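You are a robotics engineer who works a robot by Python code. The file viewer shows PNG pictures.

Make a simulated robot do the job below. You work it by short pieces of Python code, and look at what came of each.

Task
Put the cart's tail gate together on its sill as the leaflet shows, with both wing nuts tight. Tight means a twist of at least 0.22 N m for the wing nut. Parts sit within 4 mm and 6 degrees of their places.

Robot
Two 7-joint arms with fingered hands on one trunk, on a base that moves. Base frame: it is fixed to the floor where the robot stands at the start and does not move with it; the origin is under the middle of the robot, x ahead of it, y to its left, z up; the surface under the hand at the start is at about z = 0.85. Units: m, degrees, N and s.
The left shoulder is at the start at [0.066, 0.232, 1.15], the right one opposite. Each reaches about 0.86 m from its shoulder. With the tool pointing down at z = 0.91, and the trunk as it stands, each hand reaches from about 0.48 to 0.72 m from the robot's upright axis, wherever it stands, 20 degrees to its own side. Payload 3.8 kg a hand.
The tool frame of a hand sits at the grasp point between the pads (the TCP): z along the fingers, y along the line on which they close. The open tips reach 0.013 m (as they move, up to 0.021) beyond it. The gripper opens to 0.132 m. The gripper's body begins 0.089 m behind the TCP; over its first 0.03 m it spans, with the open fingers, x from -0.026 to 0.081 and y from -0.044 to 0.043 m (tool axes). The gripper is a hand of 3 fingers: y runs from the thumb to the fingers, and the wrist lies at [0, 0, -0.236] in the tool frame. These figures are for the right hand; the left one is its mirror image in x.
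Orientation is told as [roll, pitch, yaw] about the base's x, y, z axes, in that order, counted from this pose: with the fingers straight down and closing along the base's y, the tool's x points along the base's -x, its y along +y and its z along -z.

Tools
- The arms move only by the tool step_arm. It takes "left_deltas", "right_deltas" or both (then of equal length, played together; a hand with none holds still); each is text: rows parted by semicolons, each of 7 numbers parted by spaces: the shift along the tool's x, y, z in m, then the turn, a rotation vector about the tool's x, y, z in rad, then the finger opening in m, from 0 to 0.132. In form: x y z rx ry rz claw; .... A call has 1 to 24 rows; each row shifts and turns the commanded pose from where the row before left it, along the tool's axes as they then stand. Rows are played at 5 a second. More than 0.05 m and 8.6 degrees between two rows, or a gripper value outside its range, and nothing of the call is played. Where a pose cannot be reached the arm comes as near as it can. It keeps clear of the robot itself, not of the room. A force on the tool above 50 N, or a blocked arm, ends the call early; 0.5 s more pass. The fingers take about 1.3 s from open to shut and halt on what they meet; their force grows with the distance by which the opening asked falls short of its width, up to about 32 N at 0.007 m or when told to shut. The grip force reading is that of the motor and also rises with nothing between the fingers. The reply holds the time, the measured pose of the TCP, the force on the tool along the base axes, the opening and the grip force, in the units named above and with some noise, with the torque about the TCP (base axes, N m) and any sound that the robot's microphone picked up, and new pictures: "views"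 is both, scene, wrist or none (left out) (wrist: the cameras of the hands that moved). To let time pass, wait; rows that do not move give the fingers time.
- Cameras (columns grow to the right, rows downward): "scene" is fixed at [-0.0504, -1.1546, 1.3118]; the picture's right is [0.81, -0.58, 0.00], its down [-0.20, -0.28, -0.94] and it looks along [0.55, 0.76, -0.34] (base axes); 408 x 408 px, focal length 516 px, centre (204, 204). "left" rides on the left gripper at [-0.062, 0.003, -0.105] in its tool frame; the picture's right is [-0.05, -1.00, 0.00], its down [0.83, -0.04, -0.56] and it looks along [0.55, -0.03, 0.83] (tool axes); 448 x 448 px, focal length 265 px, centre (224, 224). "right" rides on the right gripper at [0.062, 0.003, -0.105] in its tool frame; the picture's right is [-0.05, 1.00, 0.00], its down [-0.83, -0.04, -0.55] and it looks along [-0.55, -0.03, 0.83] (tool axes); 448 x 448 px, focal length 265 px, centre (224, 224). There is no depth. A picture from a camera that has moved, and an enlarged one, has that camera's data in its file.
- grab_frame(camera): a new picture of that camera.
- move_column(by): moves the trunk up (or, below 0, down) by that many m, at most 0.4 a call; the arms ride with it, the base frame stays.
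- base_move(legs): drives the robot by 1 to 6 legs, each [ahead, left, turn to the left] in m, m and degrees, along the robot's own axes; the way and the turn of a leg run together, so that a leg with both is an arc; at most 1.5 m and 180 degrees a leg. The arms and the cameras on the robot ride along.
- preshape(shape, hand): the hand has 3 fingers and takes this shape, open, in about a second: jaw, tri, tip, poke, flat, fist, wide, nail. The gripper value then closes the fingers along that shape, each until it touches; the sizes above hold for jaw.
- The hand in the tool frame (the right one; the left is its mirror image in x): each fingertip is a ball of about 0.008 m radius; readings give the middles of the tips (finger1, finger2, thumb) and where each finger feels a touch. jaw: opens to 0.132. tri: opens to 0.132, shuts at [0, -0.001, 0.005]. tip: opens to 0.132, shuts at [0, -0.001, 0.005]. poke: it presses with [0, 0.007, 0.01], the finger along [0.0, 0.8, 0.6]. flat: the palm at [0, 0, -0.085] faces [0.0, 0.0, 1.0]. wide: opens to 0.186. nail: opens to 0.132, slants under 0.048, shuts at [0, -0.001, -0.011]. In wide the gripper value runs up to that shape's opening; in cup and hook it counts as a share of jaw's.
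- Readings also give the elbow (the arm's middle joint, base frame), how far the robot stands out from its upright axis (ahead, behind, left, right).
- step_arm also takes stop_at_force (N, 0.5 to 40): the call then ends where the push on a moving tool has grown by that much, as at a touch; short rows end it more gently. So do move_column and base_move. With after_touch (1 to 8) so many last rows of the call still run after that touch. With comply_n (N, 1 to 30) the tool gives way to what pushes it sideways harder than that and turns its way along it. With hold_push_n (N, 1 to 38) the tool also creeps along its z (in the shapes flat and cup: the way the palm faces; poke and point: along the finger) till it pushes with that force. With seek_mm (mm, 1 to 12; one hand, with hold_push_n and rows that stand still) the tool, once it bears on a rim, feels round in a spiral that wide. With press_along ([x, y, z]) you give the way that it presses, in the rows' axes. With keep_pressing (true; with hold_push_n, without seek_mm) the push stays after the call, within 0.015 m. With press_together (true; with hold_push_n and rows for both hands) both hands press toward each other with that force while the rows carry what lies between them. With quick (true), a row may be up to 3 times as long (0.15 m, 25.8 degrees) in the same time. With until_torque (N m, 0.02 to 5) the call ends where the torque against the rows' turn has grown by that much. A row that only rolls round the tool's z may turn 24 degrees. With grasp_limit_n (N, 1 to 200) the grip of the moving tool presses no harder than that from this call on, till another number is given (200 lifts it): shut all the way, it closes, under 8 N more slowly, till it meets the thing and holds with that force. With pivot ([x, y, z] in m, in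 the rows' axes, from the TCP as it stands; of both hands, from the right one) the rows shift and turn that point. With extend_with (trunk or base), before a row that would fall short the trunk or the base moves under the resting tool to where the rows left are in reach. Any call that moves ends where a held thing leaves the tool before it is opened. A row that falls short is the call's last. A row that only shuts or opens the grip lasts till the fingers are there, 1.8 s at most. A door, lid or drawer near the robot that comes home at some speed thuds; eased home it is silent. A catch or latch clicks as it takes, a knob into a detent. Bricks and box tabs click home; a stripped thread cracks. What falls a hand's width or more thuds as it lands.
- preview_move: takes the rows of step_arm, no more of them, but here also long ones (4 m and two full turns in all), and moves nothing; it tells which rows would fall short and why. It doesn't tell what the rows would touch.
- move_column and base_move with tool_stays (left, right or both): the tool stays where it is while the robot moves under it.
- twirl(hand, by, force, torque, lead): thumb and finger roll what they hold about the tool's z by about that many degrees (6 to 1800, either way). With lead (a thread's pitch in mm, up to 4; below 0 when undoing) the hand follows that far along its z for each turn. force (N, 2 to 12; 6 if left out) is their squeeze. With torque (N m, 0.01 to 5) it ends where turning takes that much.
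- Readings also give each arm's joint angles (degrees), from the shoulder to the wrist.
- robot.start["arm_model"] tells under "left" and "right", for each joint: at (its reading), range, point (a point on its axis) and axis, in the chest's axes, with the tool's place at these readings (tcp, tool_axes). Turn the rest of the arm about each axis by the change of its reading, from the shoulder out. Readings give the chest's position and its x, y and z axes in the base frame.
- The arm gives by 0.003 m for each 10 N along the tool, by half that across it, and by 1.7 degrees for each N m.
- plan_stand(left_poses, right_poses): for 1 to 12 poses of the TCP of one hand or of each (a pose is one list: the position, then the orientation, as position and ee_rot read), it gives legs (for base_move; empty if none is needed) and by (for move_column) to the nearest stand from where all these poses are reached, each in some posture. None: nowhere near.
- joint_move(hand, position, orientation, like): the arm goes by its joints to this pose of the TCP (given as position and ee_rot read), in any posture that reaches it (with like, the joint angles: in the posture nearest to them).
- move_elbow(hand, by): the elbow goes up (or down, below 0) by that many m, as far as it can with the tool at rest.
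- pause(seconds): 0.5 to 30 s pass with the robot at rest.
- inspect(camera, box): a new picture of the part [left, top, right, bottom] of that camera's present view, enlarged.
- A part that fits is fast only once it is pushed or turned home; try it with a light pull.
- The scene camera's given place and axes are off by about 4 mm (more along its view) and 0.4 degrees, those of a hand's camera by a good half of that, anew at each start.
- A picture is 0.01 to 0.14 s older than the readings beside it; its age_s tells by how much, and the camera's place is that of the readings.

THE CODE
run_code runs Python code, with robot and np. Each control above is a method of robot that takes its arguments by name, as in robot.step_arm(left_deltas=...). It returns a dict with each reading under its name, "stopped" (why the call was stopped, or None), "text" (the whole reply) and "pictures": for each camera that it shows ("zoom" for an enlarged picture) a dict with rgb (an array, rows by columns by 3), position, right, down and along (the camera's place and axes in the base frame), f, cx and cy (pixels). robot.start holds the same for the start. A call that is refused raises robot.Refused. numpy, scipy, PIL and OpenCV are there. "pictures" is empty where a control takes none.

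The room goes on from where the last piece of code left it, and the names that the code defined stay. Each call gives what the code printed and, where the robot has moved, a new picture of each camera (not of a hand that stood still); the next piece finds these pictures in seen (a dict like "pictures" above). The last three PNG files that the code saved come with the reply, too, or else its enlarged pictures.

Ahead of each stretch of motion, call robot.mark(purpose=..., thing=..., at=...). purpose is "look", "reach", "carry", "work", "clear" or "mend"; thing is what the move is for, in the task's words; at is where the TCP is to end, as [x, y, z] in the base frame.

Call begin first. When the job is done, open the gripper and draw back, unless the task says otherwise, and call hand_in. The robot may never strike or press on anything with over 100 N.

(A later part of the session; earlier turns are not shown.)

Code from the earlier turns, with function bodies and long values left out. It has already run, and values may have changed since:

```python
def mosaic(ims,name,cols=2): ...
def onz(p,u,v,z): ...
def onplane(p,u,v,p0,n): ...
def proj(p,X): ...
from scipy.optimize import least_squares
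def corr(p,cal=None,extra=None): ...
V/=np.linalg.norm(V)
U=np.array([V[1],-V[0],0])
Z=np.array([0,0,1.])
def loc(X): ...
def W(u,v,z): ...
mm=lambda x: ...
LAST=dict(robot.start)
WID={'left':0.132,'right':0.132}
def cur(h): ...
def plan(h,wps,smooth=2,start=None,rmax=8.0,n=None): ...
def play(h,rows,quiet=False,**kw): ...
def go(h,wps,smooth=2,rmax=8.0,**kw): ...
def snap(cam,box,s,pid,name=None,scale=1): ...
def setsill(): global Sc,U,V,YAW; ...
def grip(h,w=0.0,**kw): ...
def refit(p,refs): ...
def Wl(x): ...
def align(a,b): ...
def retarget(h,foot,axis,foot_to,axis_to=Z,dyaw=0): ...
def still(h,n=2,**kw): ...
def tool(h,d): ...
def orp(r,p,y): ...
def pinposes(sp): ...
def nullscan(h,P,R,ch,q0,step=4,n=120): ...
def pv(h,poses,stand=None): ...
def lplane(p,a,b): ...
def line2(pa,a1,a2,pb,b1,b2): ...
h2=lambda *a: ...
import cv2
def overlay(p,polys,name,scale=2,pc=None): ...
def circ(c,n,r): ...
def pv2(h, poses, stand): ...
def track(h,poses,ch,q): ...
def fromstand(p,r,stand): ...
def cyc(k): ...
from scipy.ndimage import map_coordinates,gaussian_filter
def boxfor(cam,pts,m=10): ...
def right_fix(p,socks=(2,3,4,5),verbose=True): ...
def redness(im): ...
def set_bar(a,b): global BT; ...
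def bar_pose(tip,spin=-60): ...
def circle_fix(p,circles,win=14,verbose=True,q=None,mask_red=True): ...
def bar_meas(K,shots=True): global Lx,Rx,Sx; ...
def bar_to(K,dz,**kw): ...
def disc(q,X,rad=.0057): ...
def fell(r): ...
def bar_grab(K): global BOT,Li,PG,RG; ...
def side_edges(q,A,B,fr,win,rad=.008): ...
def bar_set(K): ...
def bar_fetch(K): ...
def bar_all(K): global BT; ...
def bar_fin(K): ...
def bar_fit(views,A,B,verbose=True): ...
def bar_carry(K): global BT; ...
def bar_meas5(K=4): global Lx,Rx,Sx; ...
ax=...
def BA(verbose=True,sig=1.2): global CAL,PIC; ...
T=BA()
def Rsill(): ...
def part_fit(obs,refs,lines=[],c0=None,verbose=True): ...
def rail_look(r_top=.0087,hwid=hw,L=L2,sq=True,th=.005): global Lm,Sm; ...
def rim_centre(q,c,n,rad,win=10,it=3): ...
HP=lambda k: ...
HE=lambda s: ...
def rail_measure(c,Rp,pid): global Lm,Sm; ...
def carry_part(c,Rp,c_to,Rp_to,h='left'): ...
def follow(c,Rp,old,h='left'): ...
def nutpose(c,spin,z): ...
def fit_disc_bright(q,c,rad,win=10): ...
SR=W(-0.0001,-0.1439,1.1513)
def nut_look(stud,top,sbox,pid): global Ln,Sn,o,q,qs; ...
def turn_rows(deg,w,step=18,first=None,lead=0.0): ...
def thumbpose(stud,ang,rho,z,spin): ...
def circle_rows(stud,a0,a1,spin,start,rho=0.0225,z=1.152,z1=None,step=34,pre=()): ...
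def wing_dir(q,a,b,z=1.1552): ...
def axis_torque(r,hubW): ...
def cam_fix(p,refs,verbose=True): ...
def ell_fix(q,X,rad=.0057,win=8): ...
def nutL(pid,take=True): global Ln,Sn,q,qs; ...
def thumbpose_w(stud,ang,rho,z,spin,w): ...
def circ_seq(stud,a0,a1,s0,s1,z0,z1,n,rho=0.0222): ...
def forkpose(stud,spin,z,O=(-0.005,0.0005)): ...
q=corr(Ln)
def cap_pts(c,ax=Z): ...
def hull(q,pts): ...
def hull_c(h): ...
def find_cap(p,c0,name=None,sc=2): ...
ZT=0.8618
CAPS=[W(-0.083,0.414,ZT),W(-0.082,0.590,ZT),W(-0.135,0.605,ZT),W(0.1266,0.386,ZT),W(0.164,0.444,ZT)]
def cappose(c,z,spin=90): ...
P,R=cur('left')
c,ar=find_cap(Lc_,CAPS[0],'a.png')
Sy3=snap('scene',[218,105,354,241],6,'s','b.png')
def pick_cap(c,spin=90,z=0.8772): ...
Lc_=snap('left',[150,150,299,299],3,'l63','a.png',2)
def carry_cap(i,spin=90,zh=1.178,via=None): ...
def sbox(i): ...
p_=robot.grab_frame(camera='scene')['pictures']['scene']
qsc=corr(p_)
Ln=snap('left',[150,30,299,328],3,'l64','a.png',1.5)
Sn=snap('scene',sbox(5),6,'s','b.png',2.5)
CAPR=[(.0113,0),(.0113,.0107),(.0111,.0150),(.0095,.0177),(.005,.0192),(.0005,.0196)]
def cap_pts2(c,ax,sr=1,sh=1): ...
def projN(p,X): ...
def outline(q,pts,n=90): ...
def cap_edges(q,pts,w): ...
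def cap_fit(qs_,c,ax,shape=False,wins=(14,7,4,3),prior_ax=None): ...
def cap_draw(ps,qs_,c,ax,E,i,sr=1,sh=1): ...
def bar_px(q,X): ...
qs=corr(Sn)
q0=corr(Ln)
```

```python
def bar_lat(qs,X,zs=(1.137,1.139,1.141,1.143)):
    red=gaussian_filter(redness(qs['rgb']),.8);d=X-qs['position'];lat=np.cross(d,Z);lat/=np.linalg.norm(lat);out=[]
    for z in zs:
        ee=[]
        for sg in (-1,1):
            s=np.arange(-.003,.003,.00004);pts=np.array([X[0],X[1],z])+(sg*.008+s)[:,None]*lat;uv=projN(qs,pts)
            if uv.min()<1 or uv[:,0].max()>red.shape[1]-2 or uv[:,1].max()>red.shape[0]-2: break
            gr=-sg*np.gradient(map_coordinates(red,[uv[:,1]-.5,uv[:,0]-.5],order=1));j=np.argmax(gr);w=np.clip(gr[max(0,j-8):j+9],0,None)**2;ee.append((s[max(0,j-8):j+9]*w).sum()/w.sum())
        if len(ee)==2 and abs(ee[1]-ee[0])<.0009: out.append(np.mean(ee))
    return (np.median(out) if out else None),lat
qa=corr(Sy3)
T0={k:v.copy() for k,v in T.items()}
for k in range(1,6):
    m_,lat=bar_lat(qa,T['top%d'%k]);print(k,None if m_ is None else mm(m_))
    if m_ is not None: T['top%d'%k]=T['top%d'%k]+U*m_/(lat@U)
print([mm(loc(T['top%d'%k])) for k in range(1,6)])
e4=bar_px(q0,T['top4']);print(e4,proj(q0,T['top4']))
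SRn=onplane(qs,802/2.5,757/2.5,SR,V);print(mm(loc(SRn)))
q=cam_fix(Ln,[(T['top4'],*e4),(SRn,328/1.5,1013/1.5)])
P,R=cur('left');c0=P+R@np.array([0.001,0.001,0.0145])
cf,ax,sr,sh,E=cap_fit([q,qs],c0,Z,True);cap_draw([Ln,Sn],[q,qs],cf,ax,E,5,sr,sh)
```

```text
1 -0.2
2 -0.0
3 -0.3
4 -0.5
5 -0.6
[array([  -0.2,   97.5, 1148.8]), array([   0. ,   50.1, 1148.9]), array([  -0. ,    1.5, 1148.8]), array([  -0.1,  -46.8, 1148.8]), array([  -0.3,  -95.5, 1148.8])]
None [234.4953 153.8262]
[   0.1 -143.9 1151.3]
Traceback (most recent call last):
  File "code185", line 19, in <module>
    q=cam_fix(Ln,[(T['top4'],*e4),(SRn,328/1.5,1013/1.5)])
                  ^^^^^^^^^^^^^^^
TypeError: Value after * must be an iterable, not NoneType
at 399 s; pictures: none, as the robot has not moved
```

```python
from scipy.ndimage import binary_fill_holes
def bar_px(q,X):
    im=q['rgb'].astype(float);m=((im[...,0]>1.55*im[...,1])&(im[...,0]>60));h=(binary_fill_holes(m)&~m).astype(np.uint8)
    n,lab,st,cen=cv2.connectedComponentsWithStats(h);pc,ar=hull_c(hull(q,circ(X,Z,.0057)));ks=[k for k in range(1,n) if .6*ar<st[k,4]<1.4*ar and np.linalg.norm(cen[k]-pc)<50]
    if not ks: return None
    k=min(ks,key=lambda k:np.linalg.norm(cen[k]-pc));return proj(q,X)+cen[k]+.5-pc
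e4=bar_px(q0,T['top4']);print(e4,proj(q0,T['top4']))
q=cam_fix(Ln,[(T['top4'],*e4),(SRn,328/1.5,1013/1.5)])
P,R=cur('left');c0=P+R@np.array([0.001,0.001,0.0145])
cf,ax,sr,sh,E=cap_fit([q,qs],c0,Z,True);cap_draw([Ln,Sn],[q,qs],cf,ax,E,5,sr,sh)
```

```text
[249.4898 150.8433] [234.4953 153.8262]
cam [-2.   0.3  0.1] [-0.02 -0.1   0.02] [ 0.   0.  -0.1  0. ]
cap foot [  -1.5  -98.1 1164.6] tilt(u,v) [-2.3 -1.6] scale 1.02 0.991 n [32, 24] rms 0.29
at 399 s; pictures: t.png, a.png
```

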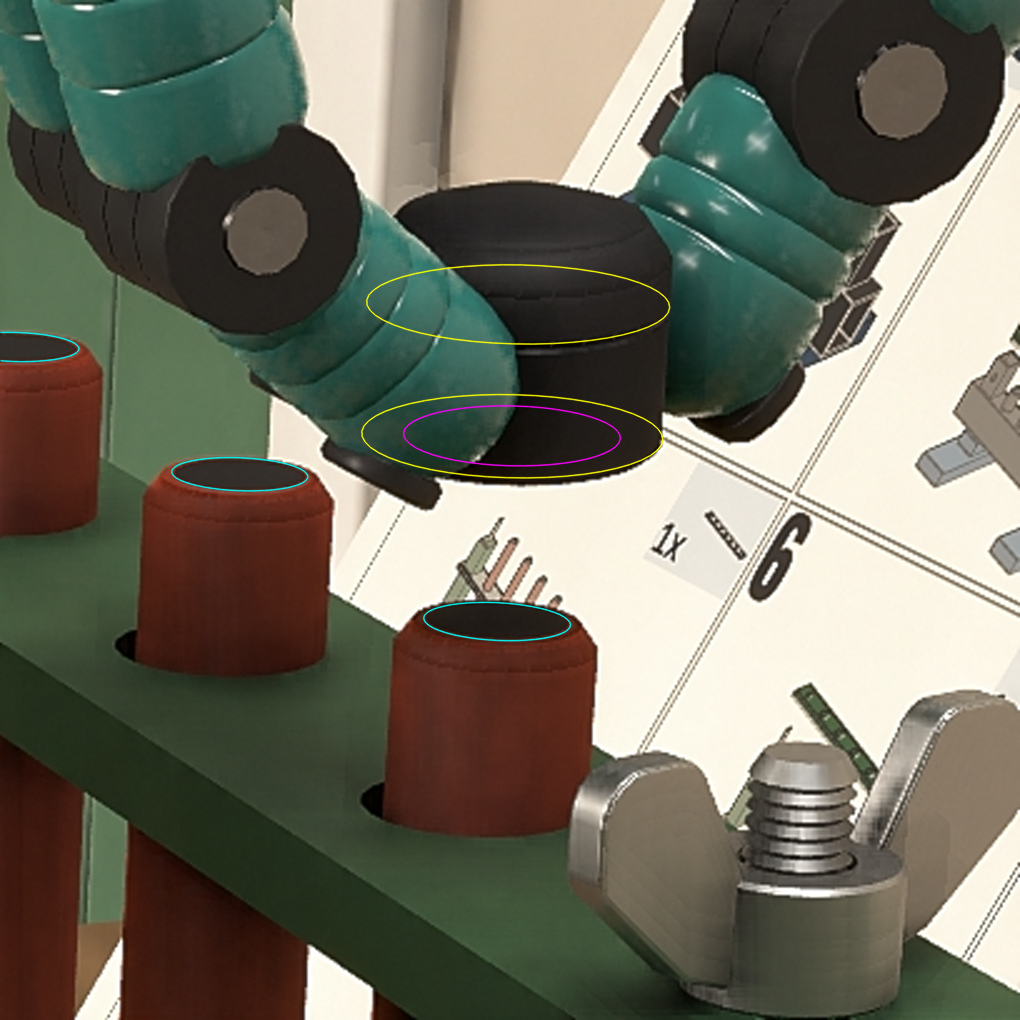

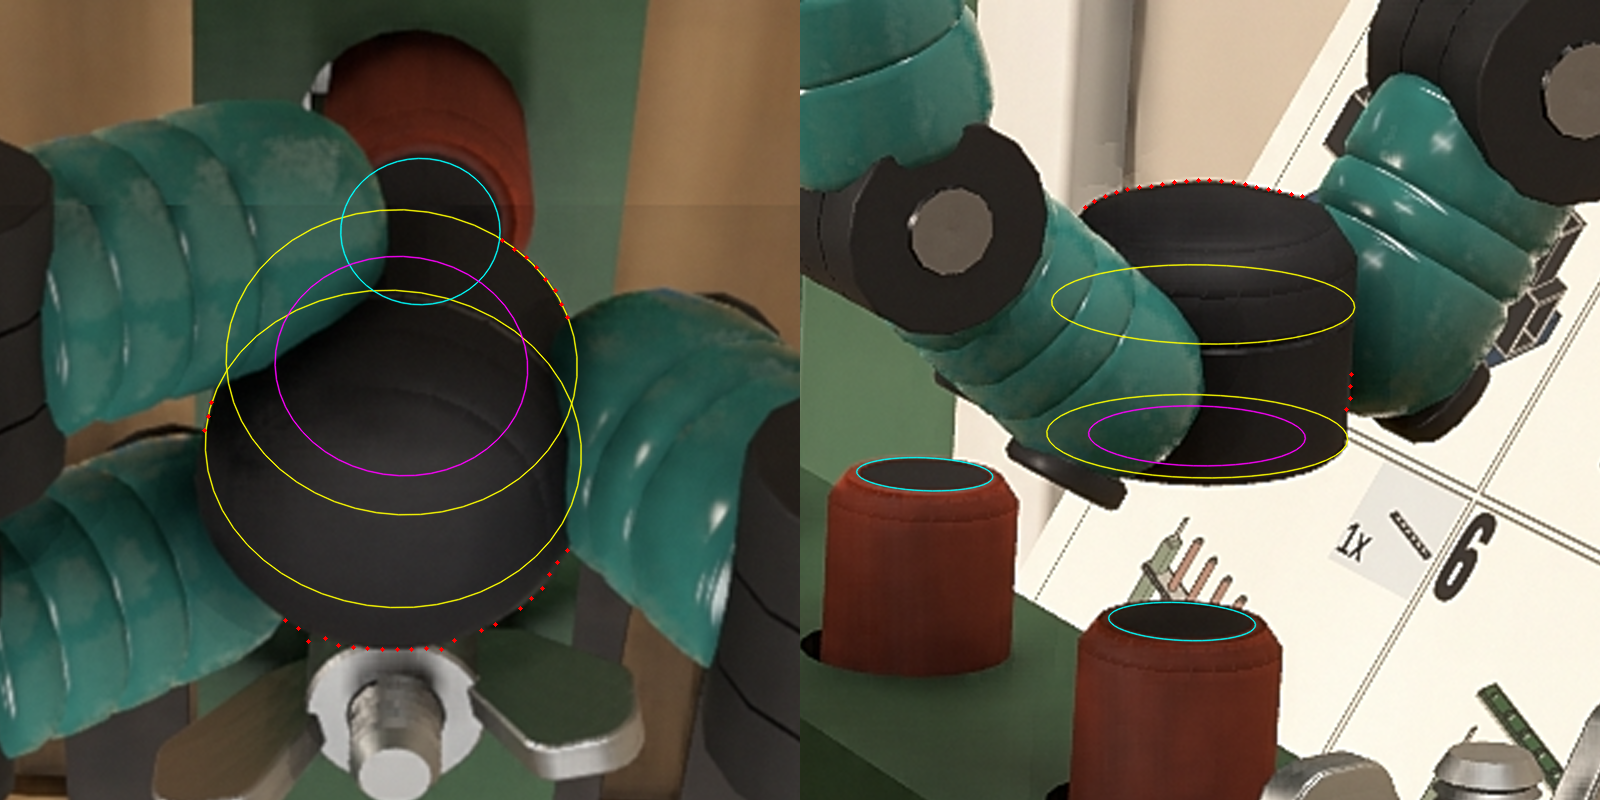

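```python
def cap_edges(q,pts,w):
    im=np.stack([gaussian_filter(q['rgb'][...,k].astype(float),0.7) for k in range(3)],-1);P_,N=outline(q,pts);out=[]
    for p,n in zip(P_,N):
        s=np.arange(-w-2,w+3,.25);uv=p+s[:,None]*n
        if uv.min()<1 or uv[:,0].max()>im.shape[1]-2 or uv[:,1].max()>im.shape[0]-2: continue
        pr=np.stack([map_coordinates(im[...,k],[uv[:,1]-.5,uv[:,0]-.5],order=1) for k in range(3)],-1);i0=pr[:5].mean(0)
        if i0.max()>90 or i0[1]-i0[0]>3 or i0[0]-i0[1]>14: continue
        dd=pr-i0;ch=np.hypot(dd[:,1]-dd[:,0],dd[:,2]-dd[:,1])+np.clip(dd.mean(1)-10,0,None)*.5
        js=np.where(ch>9)[0]
        if len(js)==0 or js[0]>len(s)-10 or js[0]<4: continue
        j=js[0];o=pr[j+8]
        if o[2]-o[0]>6 and o[1]-o[0]>10: continue
        j0=max(0,j-8);dist=np.linalg.norm(pr-pr[j0],axis=1);k=np.argmax(dist[j0:j+9]>.5*dist[j+8])+j0
        out.append(uv[k])
    return np.array(out)
cf,ax,sr,sh,E=cap_fit([q,qs],cf,Z,True,wins=(7,5,4,3));cap_draw([Ln,Sn],[q,qs],cf,ax,E,5,sr,sh);import os;os.remove('t.png')
```

```text
cap foot [  -1.4  -97.9 1164.3] tilt(u,v) [-2.8 -3.2] scale 1.014 1.006 n [32, 44] rms 0.25
at 399 s; pictures: a.png
```

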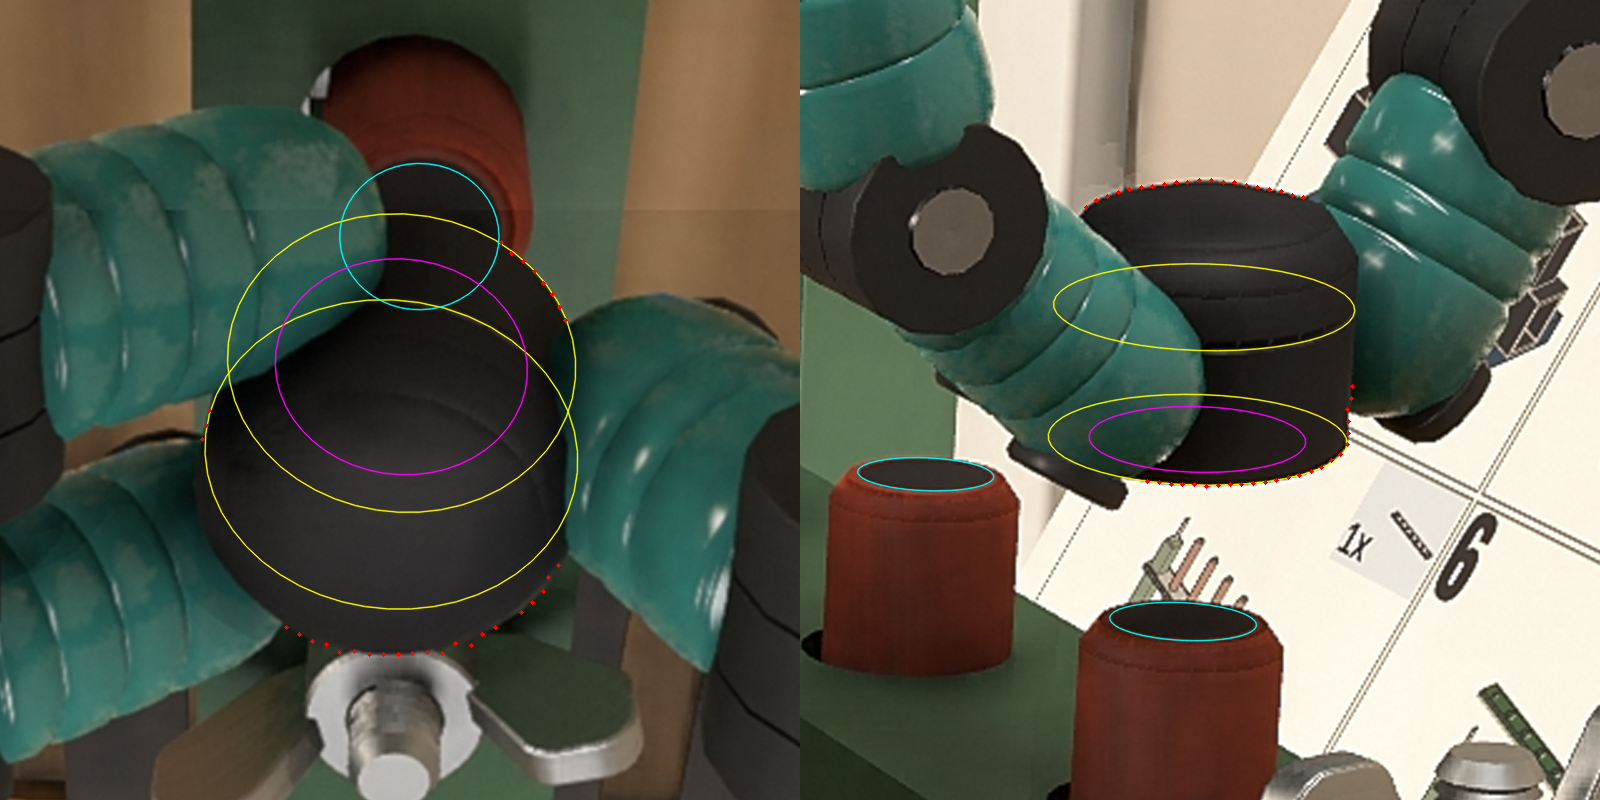

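```python
CAPR=[(r_*1.014,z*1.006) for r_,z in CAPR]
def cap_look(i,cf,ax,pid,draw=True):
    global Ln,Sn,q,qs
    Ln=snap('left',[150,30,299,328],3,pid);Sn=snap('scene',sbox(i),6,'s');qs=corr(Sn);q0=corr(Ln);refs=[]
    if i>1:
        e=bar_px(q0,T['top%d'%(i-1)])
        if e is not None: refs.append((T['top%d'%(i-1)],*e))
    q=cam_fix(Ln,refs) if refs else q0
    cf=cf+(q['position']-q0['position'])
    cf,ax,sr,sh,E=cap_fit([q,qs],cf,ax,False,wins=(14,7,4,3));print('  minus bar top',mm(loc(cf)-loc(T['top%d'%i])))
    if draw: cap_draw([Ln,Sn],[q,qs],cf,ax,E,i);os.remove('t.png')
    return cf,ax,q['position']-q0['position']
def cap_move(i,cf,ax,off,h,gain=0.8,step=0.0035):
    old=cur('left');axt=Z+(1-gain)*(ax-Z);axt/=np.linalg.norm(axt)
    Pt,Rt=retarget('left',cf-off,ax,T['top%d'%i]+h*Z-off,axt)
    r=go('left',[(Pt,Rt,0.0,step)],smooth=1,stop_at_force=2.5)
    P,R=cur('left');Q=R@old[1].T;return P+Q@(cf-off-old[0]),Q@ax
off=q['position']-corr(Ln)['position']
cf,ax=cap_move(5,cf,ax,off,0.003)
cf,ax,off=cap_look(5,cf,ax,'l65')
```

```text
t 400.0 stop None left loc [   1.7  -94.6 1164.3] rpy [ 2.3  2.4 89.9] w 0.0159 gf 19.8 F(uvz) [-0.   0.9 -1. ] T [0.03 0.02 0.01] q [131.9, 16.6, -91.7, 53.2, -49.1, 92.1, 63.2]
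    left_touch : [[-0.0063, 0.0089, 0.0029], [0.0076, 0.0116, 0.0035], [0.0006, -0.0093, 0.0023]]
    left joints allow a turn about the tool's z of : [240.0, -130.0]
cam [-2.2 -0.7 -0.3] [ 0.03 -0.06 -0.03] [-0.1 -0. ]
cap foot [  -0.5  -95.2 1151.5] tilt(u,v) [-4.6 -4.4] scale 0.99 1.0 n [41, 47] rms 0.94
  minus bar top [-0.2  0.3  2.6]
at 400 s; pictures: scene, left, a.png
```

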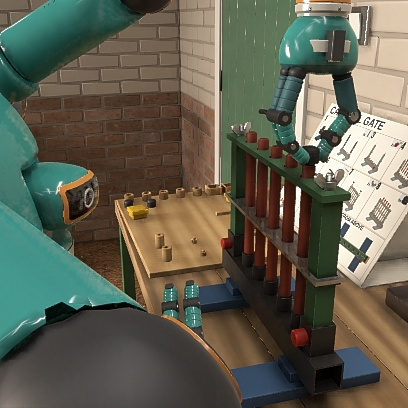

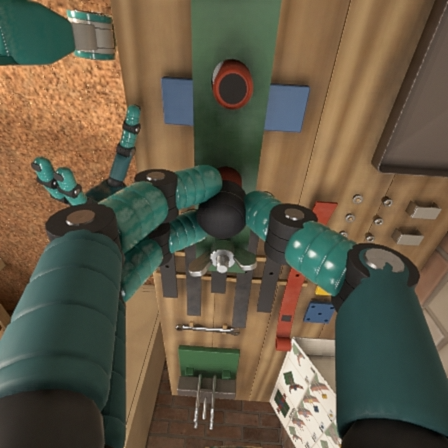

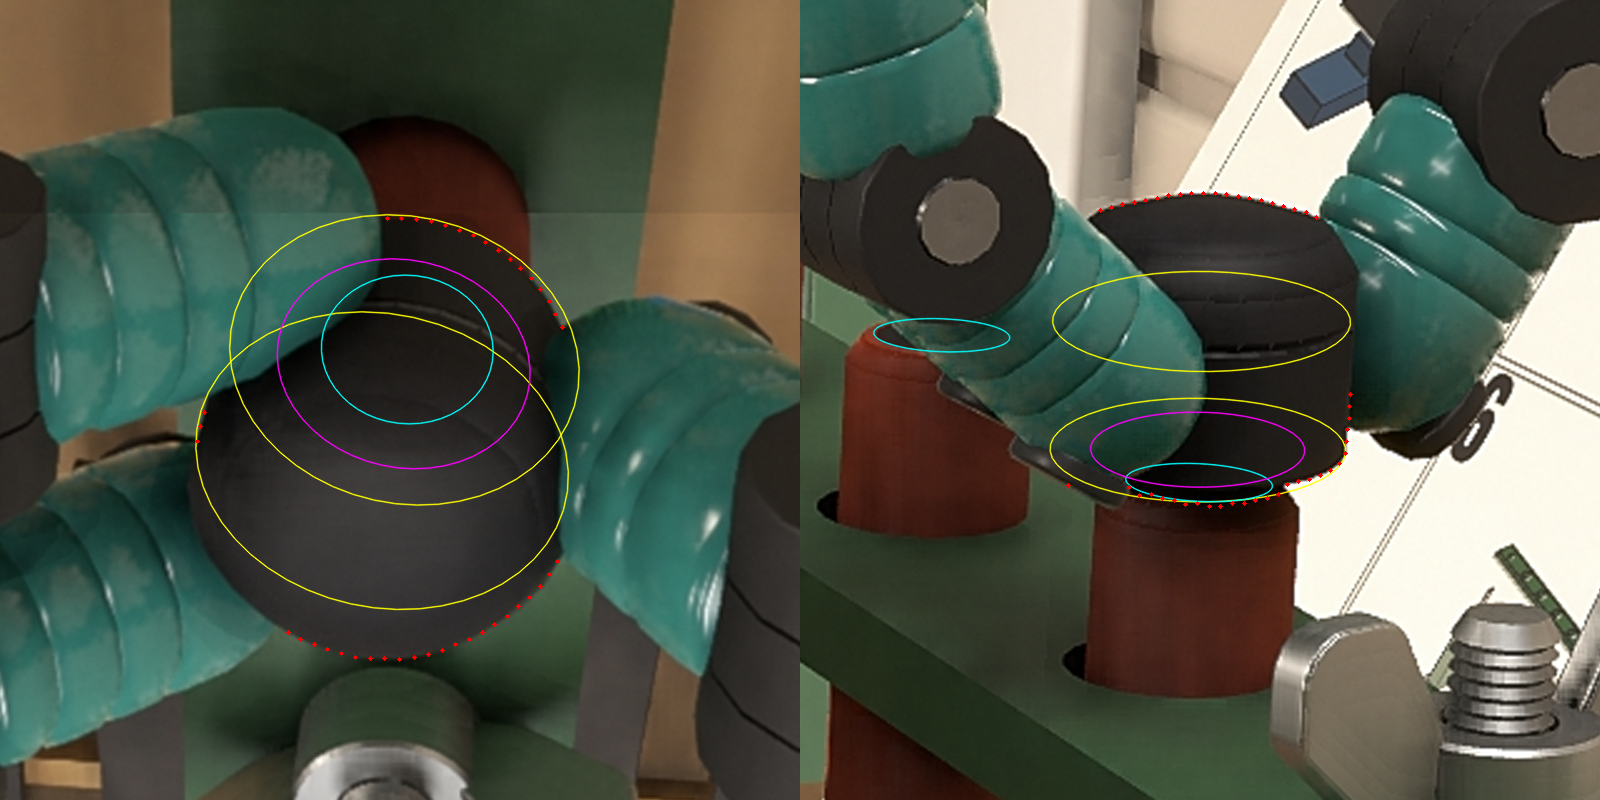

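```python
robot.mark(purpose='work',thing='cap',at=[float(x) for x in cur('left')[0]-0.014*Z])
P,R=cur('left')
r=go('left',[(P-0.009*Z,R,0.0,0.0016)],smooth=0.5,stop_at_force=9)
Sn=snap('scene',sbox(5),6,'s','b.png',2.5);print(LAST['left_fingertips'])
```

```text
t 401.9 stop None left loc [   2.9  -95.7 1154.6] rpy [ 2.5  2.3 89.9] w 0.0158 gf 20.1 F(uvz) [0.2 0.4 0.3] T [ 0.   -0.01  0.02] q [131.1, 16.6, -92.0, 54.1, -49.6, 91.0, 63.5]
    left_touch : [[-0.007, 0.0089, 0.0026], [0.0083, 0.0121, 0.0027], [0.0003, -0.0088, 0.0022]]
    left joints allow a turn about the tool's z of : [240.0, -130.0]
[[-0.0129, 0.0116, 0.0037], [0.0124, 0.0158, 0.0043], [0.0001, -0.0143, 0.0029]]
at 402 s; pictures: scene, left, b.png
```

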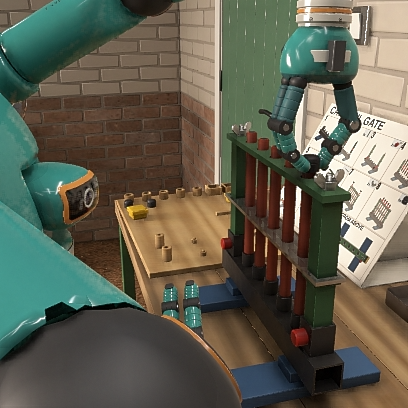

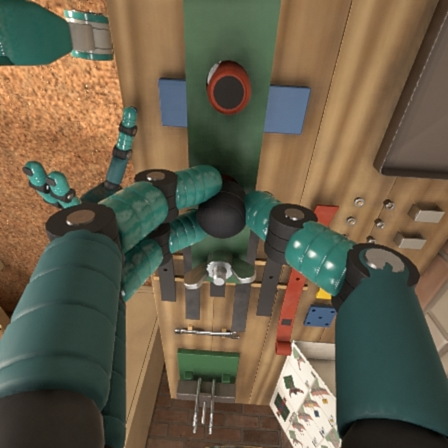

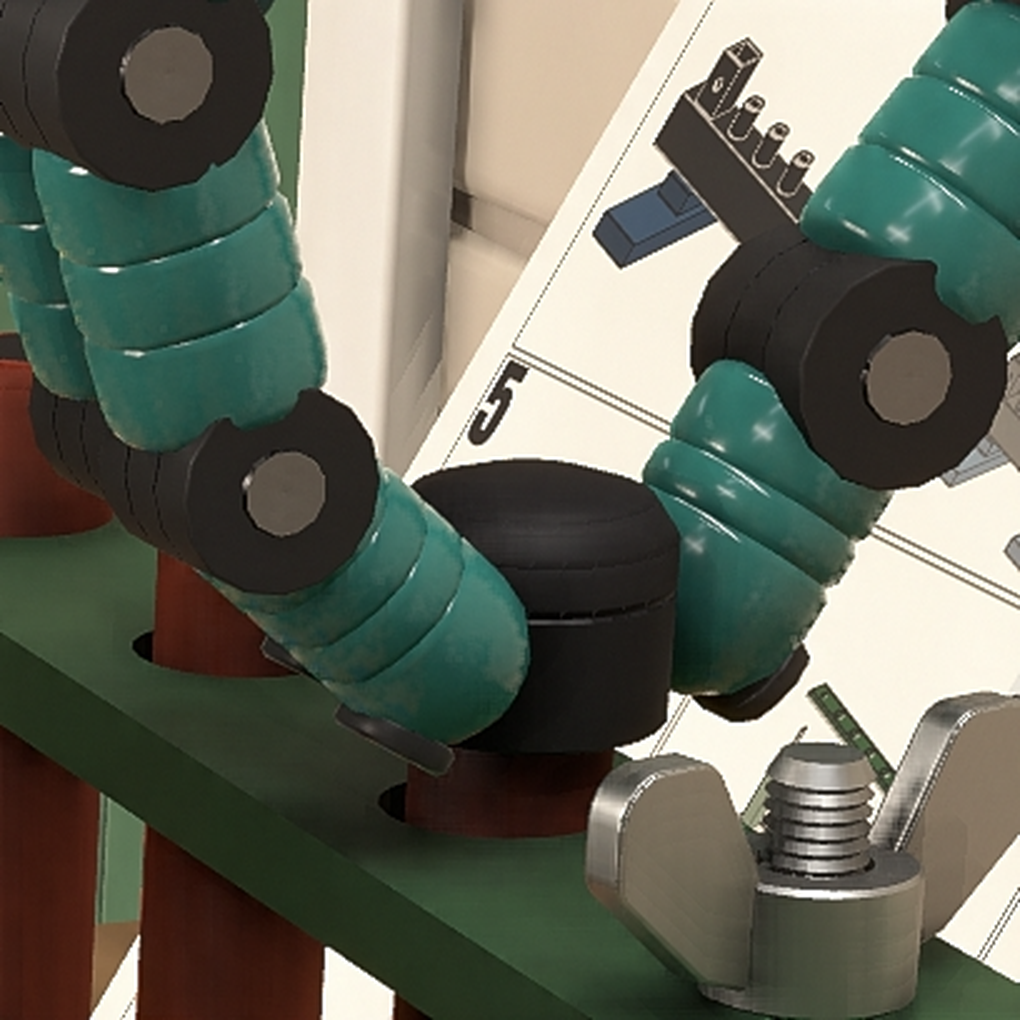

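```python
P,R=cur('left')
r=go('left',[(P-0.003*Z-0.0008*U,R,0.0,0.0015),(P-0.014*Z-0.0008*U,R,0.0,0.0012)],smooth=0.5,stop_at_force=18)
Sn=snap('scene',sbox(5),6,'s','b.png',2.5);print(LAST['left_fingertips'])
```

```text
t 404.6 stop None left loc [   1.9  -94.5 1148.6] rpy [ 2.2  2.5 90.2] w 0.0157 gf 19.6 F(uvz) [-1.1  3.9 13.4] T [0.07 0.02 0.04] q [130.1, 16.1, -93.2, 54.2, -49.0, 89.6, 63.0]
    left_touch : [[-0.0069, 0.0088, 0.0038], [0.0082, 0.0122, 0.0035], [0.0015, -0.0086, 0.0023]]
    left joints allow a turn about the tool's z of : [240.0, -130.0]
    heard : snap
[[-0.012, 0.0119, 0.0039], [0.0116, 0.0151, 0.0037], [0.0001, -0.0143, 0.0029]]
at 405 s; pictures: scene, left, b.png
```

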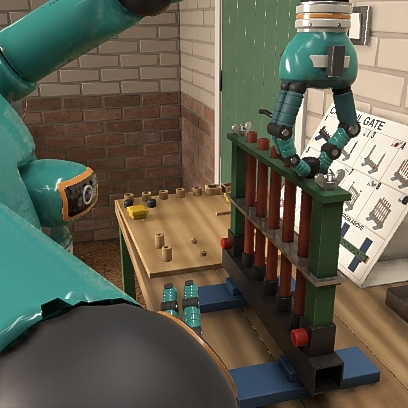

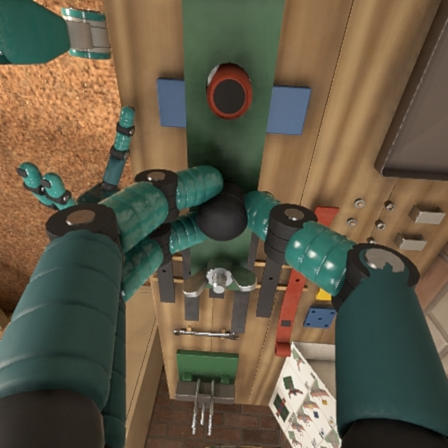

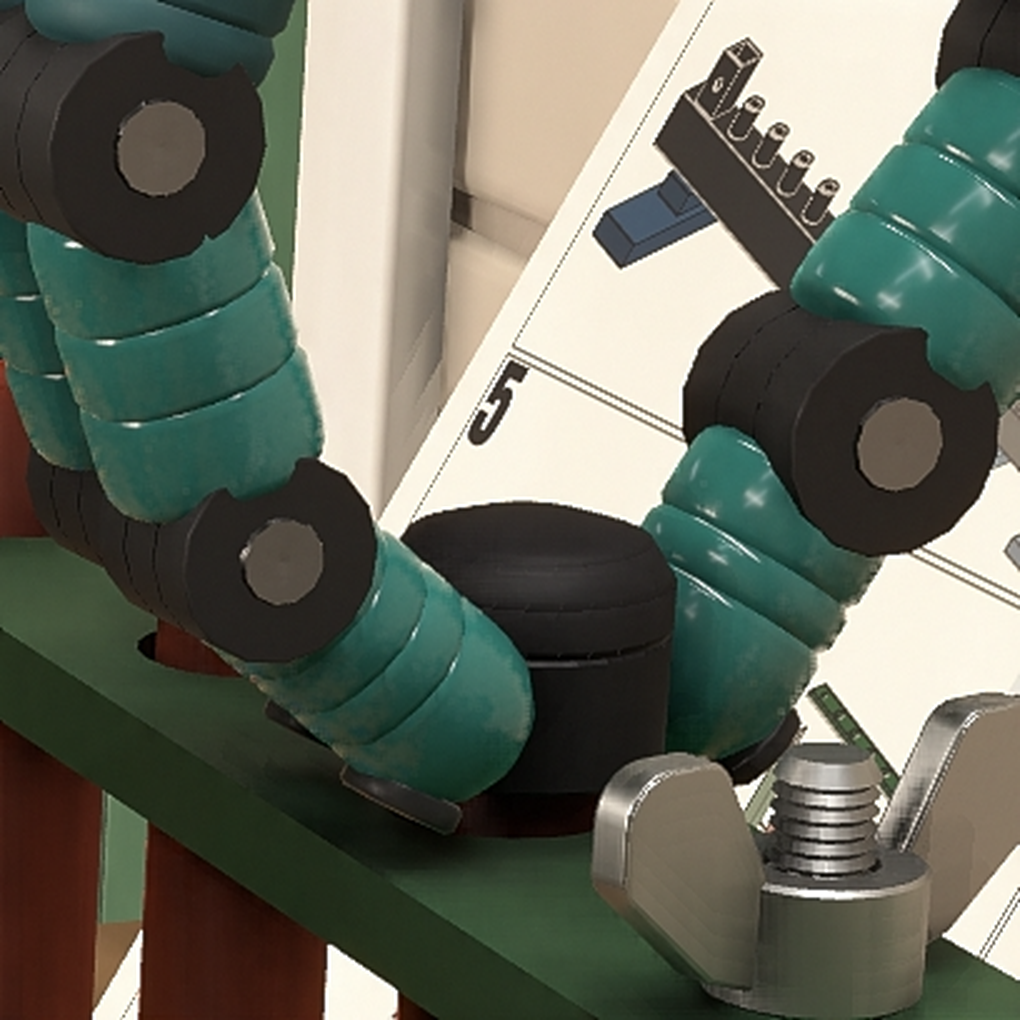

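```python
def leave_cap(back=0.0055):
    P,R=cur('left');robot.mark(purpose='clear',thing='cap',at=[float(x) for x in P+0.03*Z])
    up=lambda d,w:list(R.T@(d*Z))+[0,0,0,w]
    return [up(back,0.0),[0,0,0,0,0,0,0.032],up(0.008,0.04)],(P+0.006*Z,R)
def reach_cap(c,spin=90,first=None):
    pre,start=leave_cap() if first is None else first
    r=play('left',pre,quiet=True)
    Ph,Rh=cappose(c,0.912,spin);p=loc(c);P,R=cur('left')
    robot.mark(purpose='reach',thing='cap',at=[float(x) for x in cappose(c,0.877,spin)[0]])
    top=P.copy();top[2]=1.19;WID['left']=0.04
    wps=[(top,R,0.04,0.015),(W(p[0]*0.3,0.23,1.19),Rh,0.04,0.042),(W(p[0]*0.9,p[1]*0.9+0.023,0.99),Rh,0.04,0.042),(Ph,Rh,0.04,0.022)]
    rows,seq=plan('left',wps,smooth=1.5);print(len(rows),[tuple(int(x) for x in mm(loc(p_))) for p_,_,_ in seq[:5]],pv('left',[(p_,r_) for p_,r_,w in seq[::2]]+[(Ph,Rh)]))
    r=play('left',rows)
    global Lc_
    Lc_=snap('left',[150,100,299,249],3,'lc');return find_cap(Lc_,c,'a.png')
c,ar=reach_cap(CAPS[1])
Sn=snap('scene',[218,105,354,241],6,'s','b.png')
```

```text
25 [(3, -95, 1160), (3, -95, 1173), (2, -88, 1186), (0, -57, 1190), (-3, -16, 1190)] every row is in reach
t 412.2 stop None left loc [-83.9 588.7 913. ] rpy [ 0.3  0.1 89.9] w 0.0403 gf 0.1 F(uvz) [ 0.6  0.9 -0.1] T [0.03 0.   0.  ] q [90.2, 104.8, -109.1, 96.3, -74.2, 62.9, 4.0]
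    left joints allow a turn about the tool's z of : [170.0, -160.0]
cap [-76.4 593.5 861.8] area ratio 0.94
at 412 s; pictures: scene, left, a.png, b.png
```

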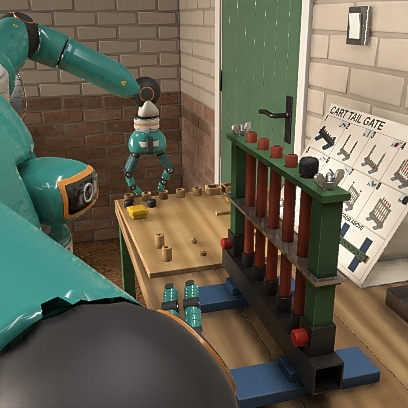

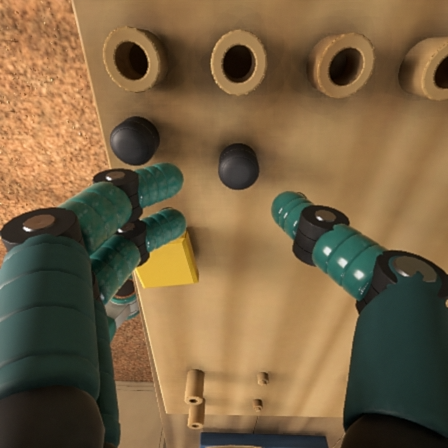

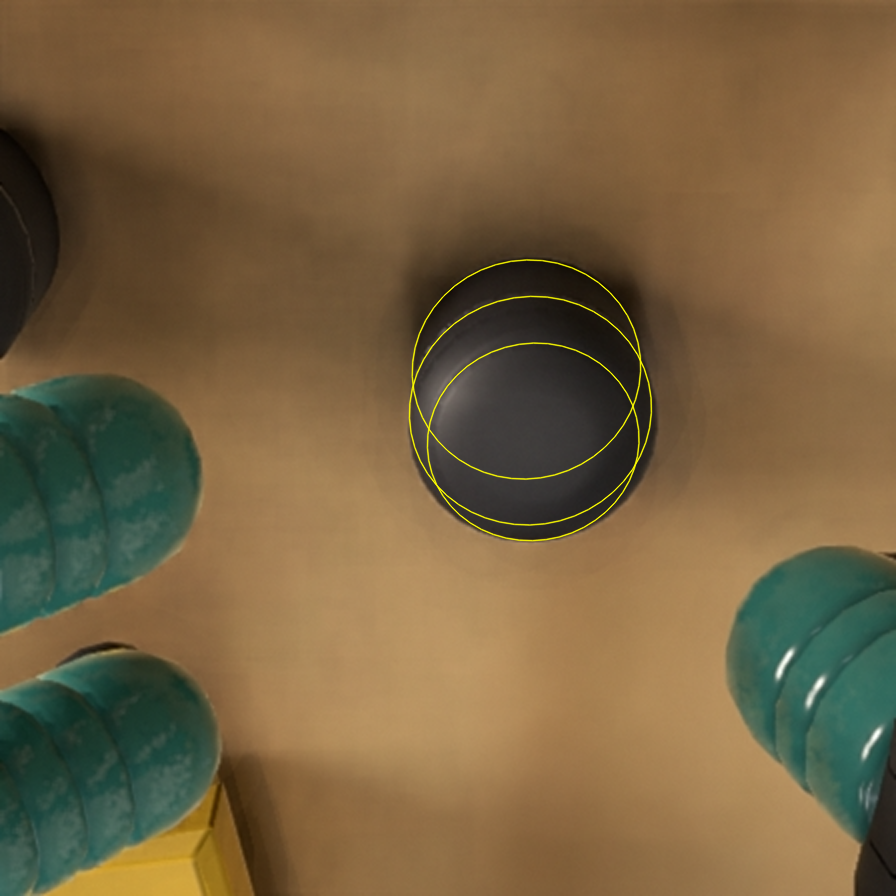

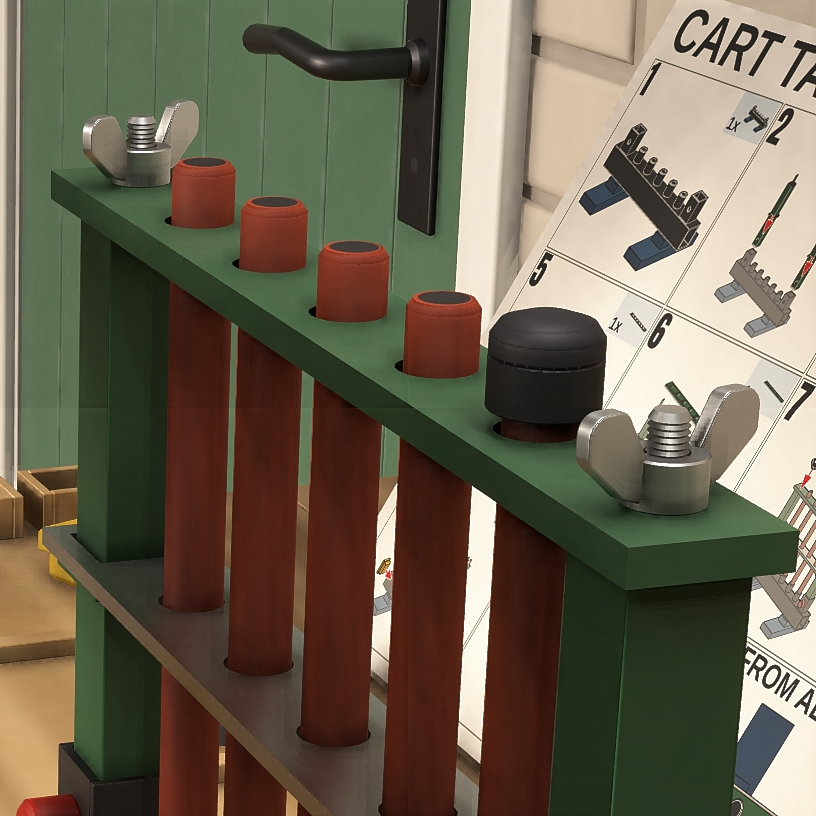

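```python
CAPS[1]=c.copy()
Lfull=snap('left',[0,0,448,448],3,'lc')
c3,ar=find_cap(Lfull,W(-0.131,0.609,ZT),'a.png',0.75)
q=corr(Lfull)
for a,b in [(133,57),(238,62),(341,64)]: print('holder',mm(loc(onz(q,a*3,b*3,0.882))))
```

```text
cap [-133.8  604.8  861.8] area ratio 0.93
holder [-126.   645.4  882. ]
holder [-81.2 645.8 882. ]
holder [-37.1 647.3 882. ]
at 412 s; pictures: a.png
```

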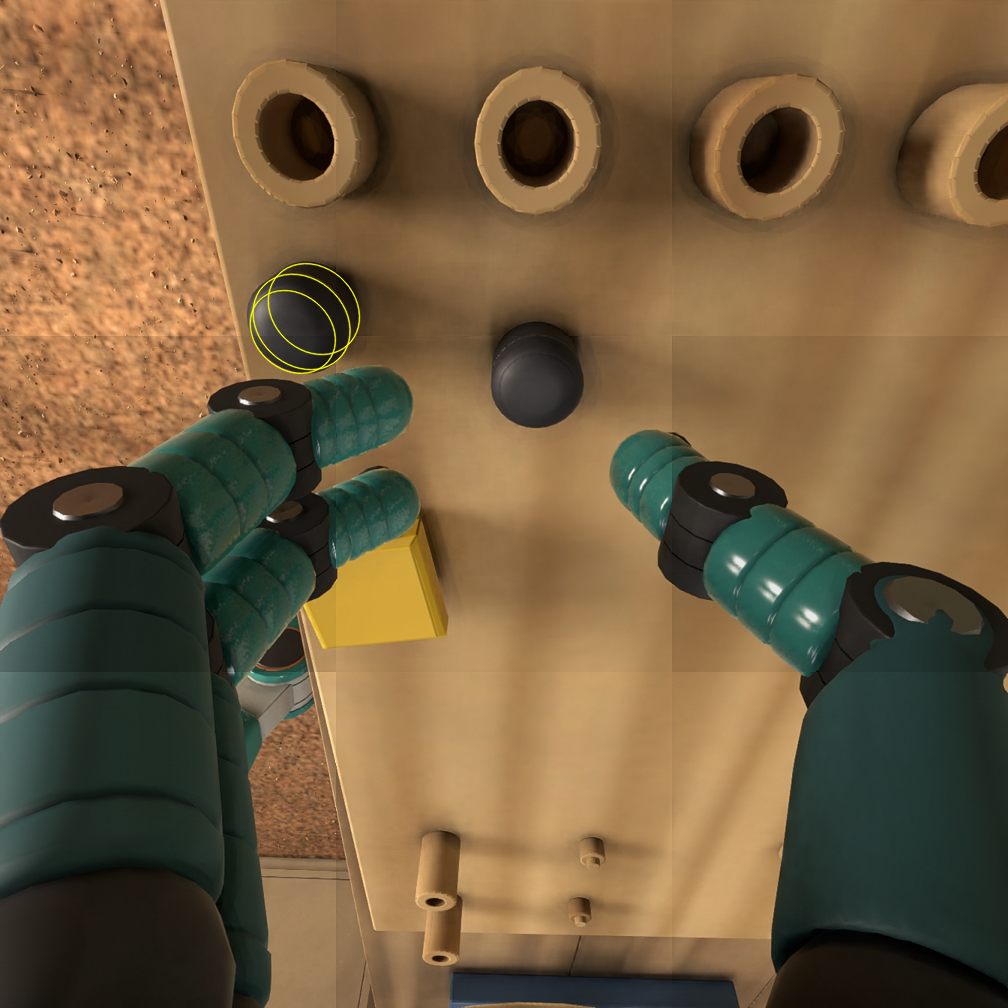

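```python
CAPS[2]=c3.copy()
Pg,Rg=cappose(c3,0.8782,103)
robot.mark(purpose='reach',thing='cap',at=[float(x) for x in Pg])
r=go('left',[(Pg+0.027*Z,Rg,0.038,0.016),(Pg+0.010*Z,Rg,0.038,0.007),(Pg,Rg,0.036,0.004)],smooth=1,stop_at_force=2.5)
Lc_=snap('left',[150,150,299,299],3,'l66','a.png',2)
P,R=cur('left');print(mm(R.T@(c3-P)))
```

```text
t 416.7 stop None left loc [-133.2  606.5  876.3] rpy [ -0.4   0.  103.1] w 0.0359 gf 0.1 F(uvz) [-0.6 -0.1  0.6] T [-0.   -0.02  0.03] q [84.3, 110.1, -111.6, 101.5, -76.5, 54.5, 15.3]
    left joints allow a turn about the tool's z of : [180.0, -150.0]
[ 1.5  1.1 14.5]
at 417 s; pictures: scene, left, a.png
```

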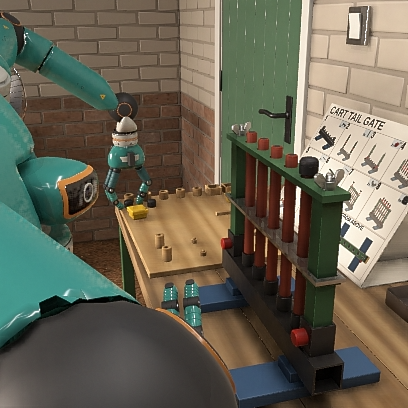

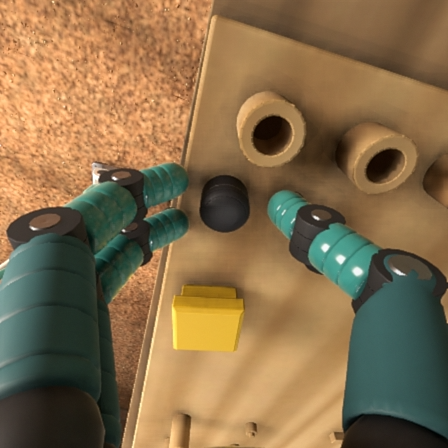

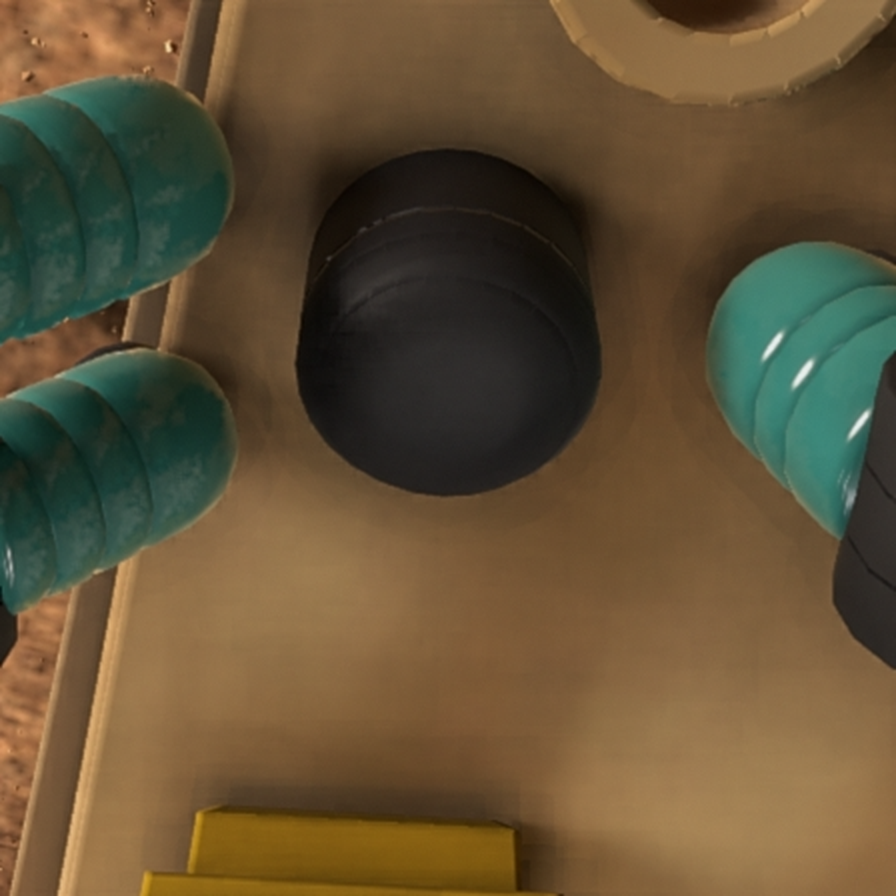

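```python
LpA=snap('left',[150,250,299,399],3,'lpa')
r=grip('left',0.0,grasp_limit_n=18);print(LAST['left_fingertips'])
ok=r.get('left_touch') and all(t is not None for t in r['left_touch']) and 0.011<r['left_gripper_width']<0.021
print(ok)
if ok:
    r=carry_cap(4);P,R=cur('left')
    cf,ax,off=cap_look(4,P+R@np.array([0.0005,0.001,0.0125]),Z,'l67')
```

```text
t 418.0 stop None left loc [-133.3  605.6  877.8] rpy [ -0.4   0.  103.2] w 0.014 gf 18.2 F(uvz) [-0.4  0.4 -0.2] T [0.01 0.   0.02] q [84.4, 110.1, -111.5, 101.5, -76.5, 54.6, 15.3]
    left_mean force : [-0.17, -0.15, 0.24]
    left_touch : [[-0.0076, 0.0131, 0.0046], [0.0079, 0.012, 0.0049], [-0.001, -0.0087, 0.0038]]
    right_mean force : [0.09, -0.11, -0.04]
    left joints allow a turn about the tool's z of : [180.0, -150.0]
[[-0.0125, 0.0172, 0.0056], [0.0111, 0.0169, 0.0055], [0.0006, -0.0137, 0.0044]]
True
26 lowest over gate 1.1879 every row is in reach
t 424.6 stop None left loc [   3.8  -45.2 1175.5] rpy [-0.1  0.  90.3] w 0.0129 gf 18.6 F(uvz) [ 0.1 -0.9 -0.5] T [-0.01  0.03  0.  ] q [125.9, 24.3, -82.8, 63.3, -60.0, 96.1, 67.6]
    left_touch : [[-0.0082, 0.0121, 0.004], [0.0092, 0.0107, 0.0037], [-0.0003, -0.0068, 0.0022]]
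    left joints allow a turn about the tool's z of : [240.0, -130.0]
cam [-1.7 -0.9 -0.4] [ 0.05 -0.06 -0.03] [-0.1 -0. ]
cap foot [   1.7  -43.3 1161.6] tilt(u,v) [-3.4 -2.7] scale 1.0 1.0 n [36, 38] rms 0.25
  minus bar top [ 1.8  3.4 12.8]
at 425 s; pictures: scene, left, a.png
```

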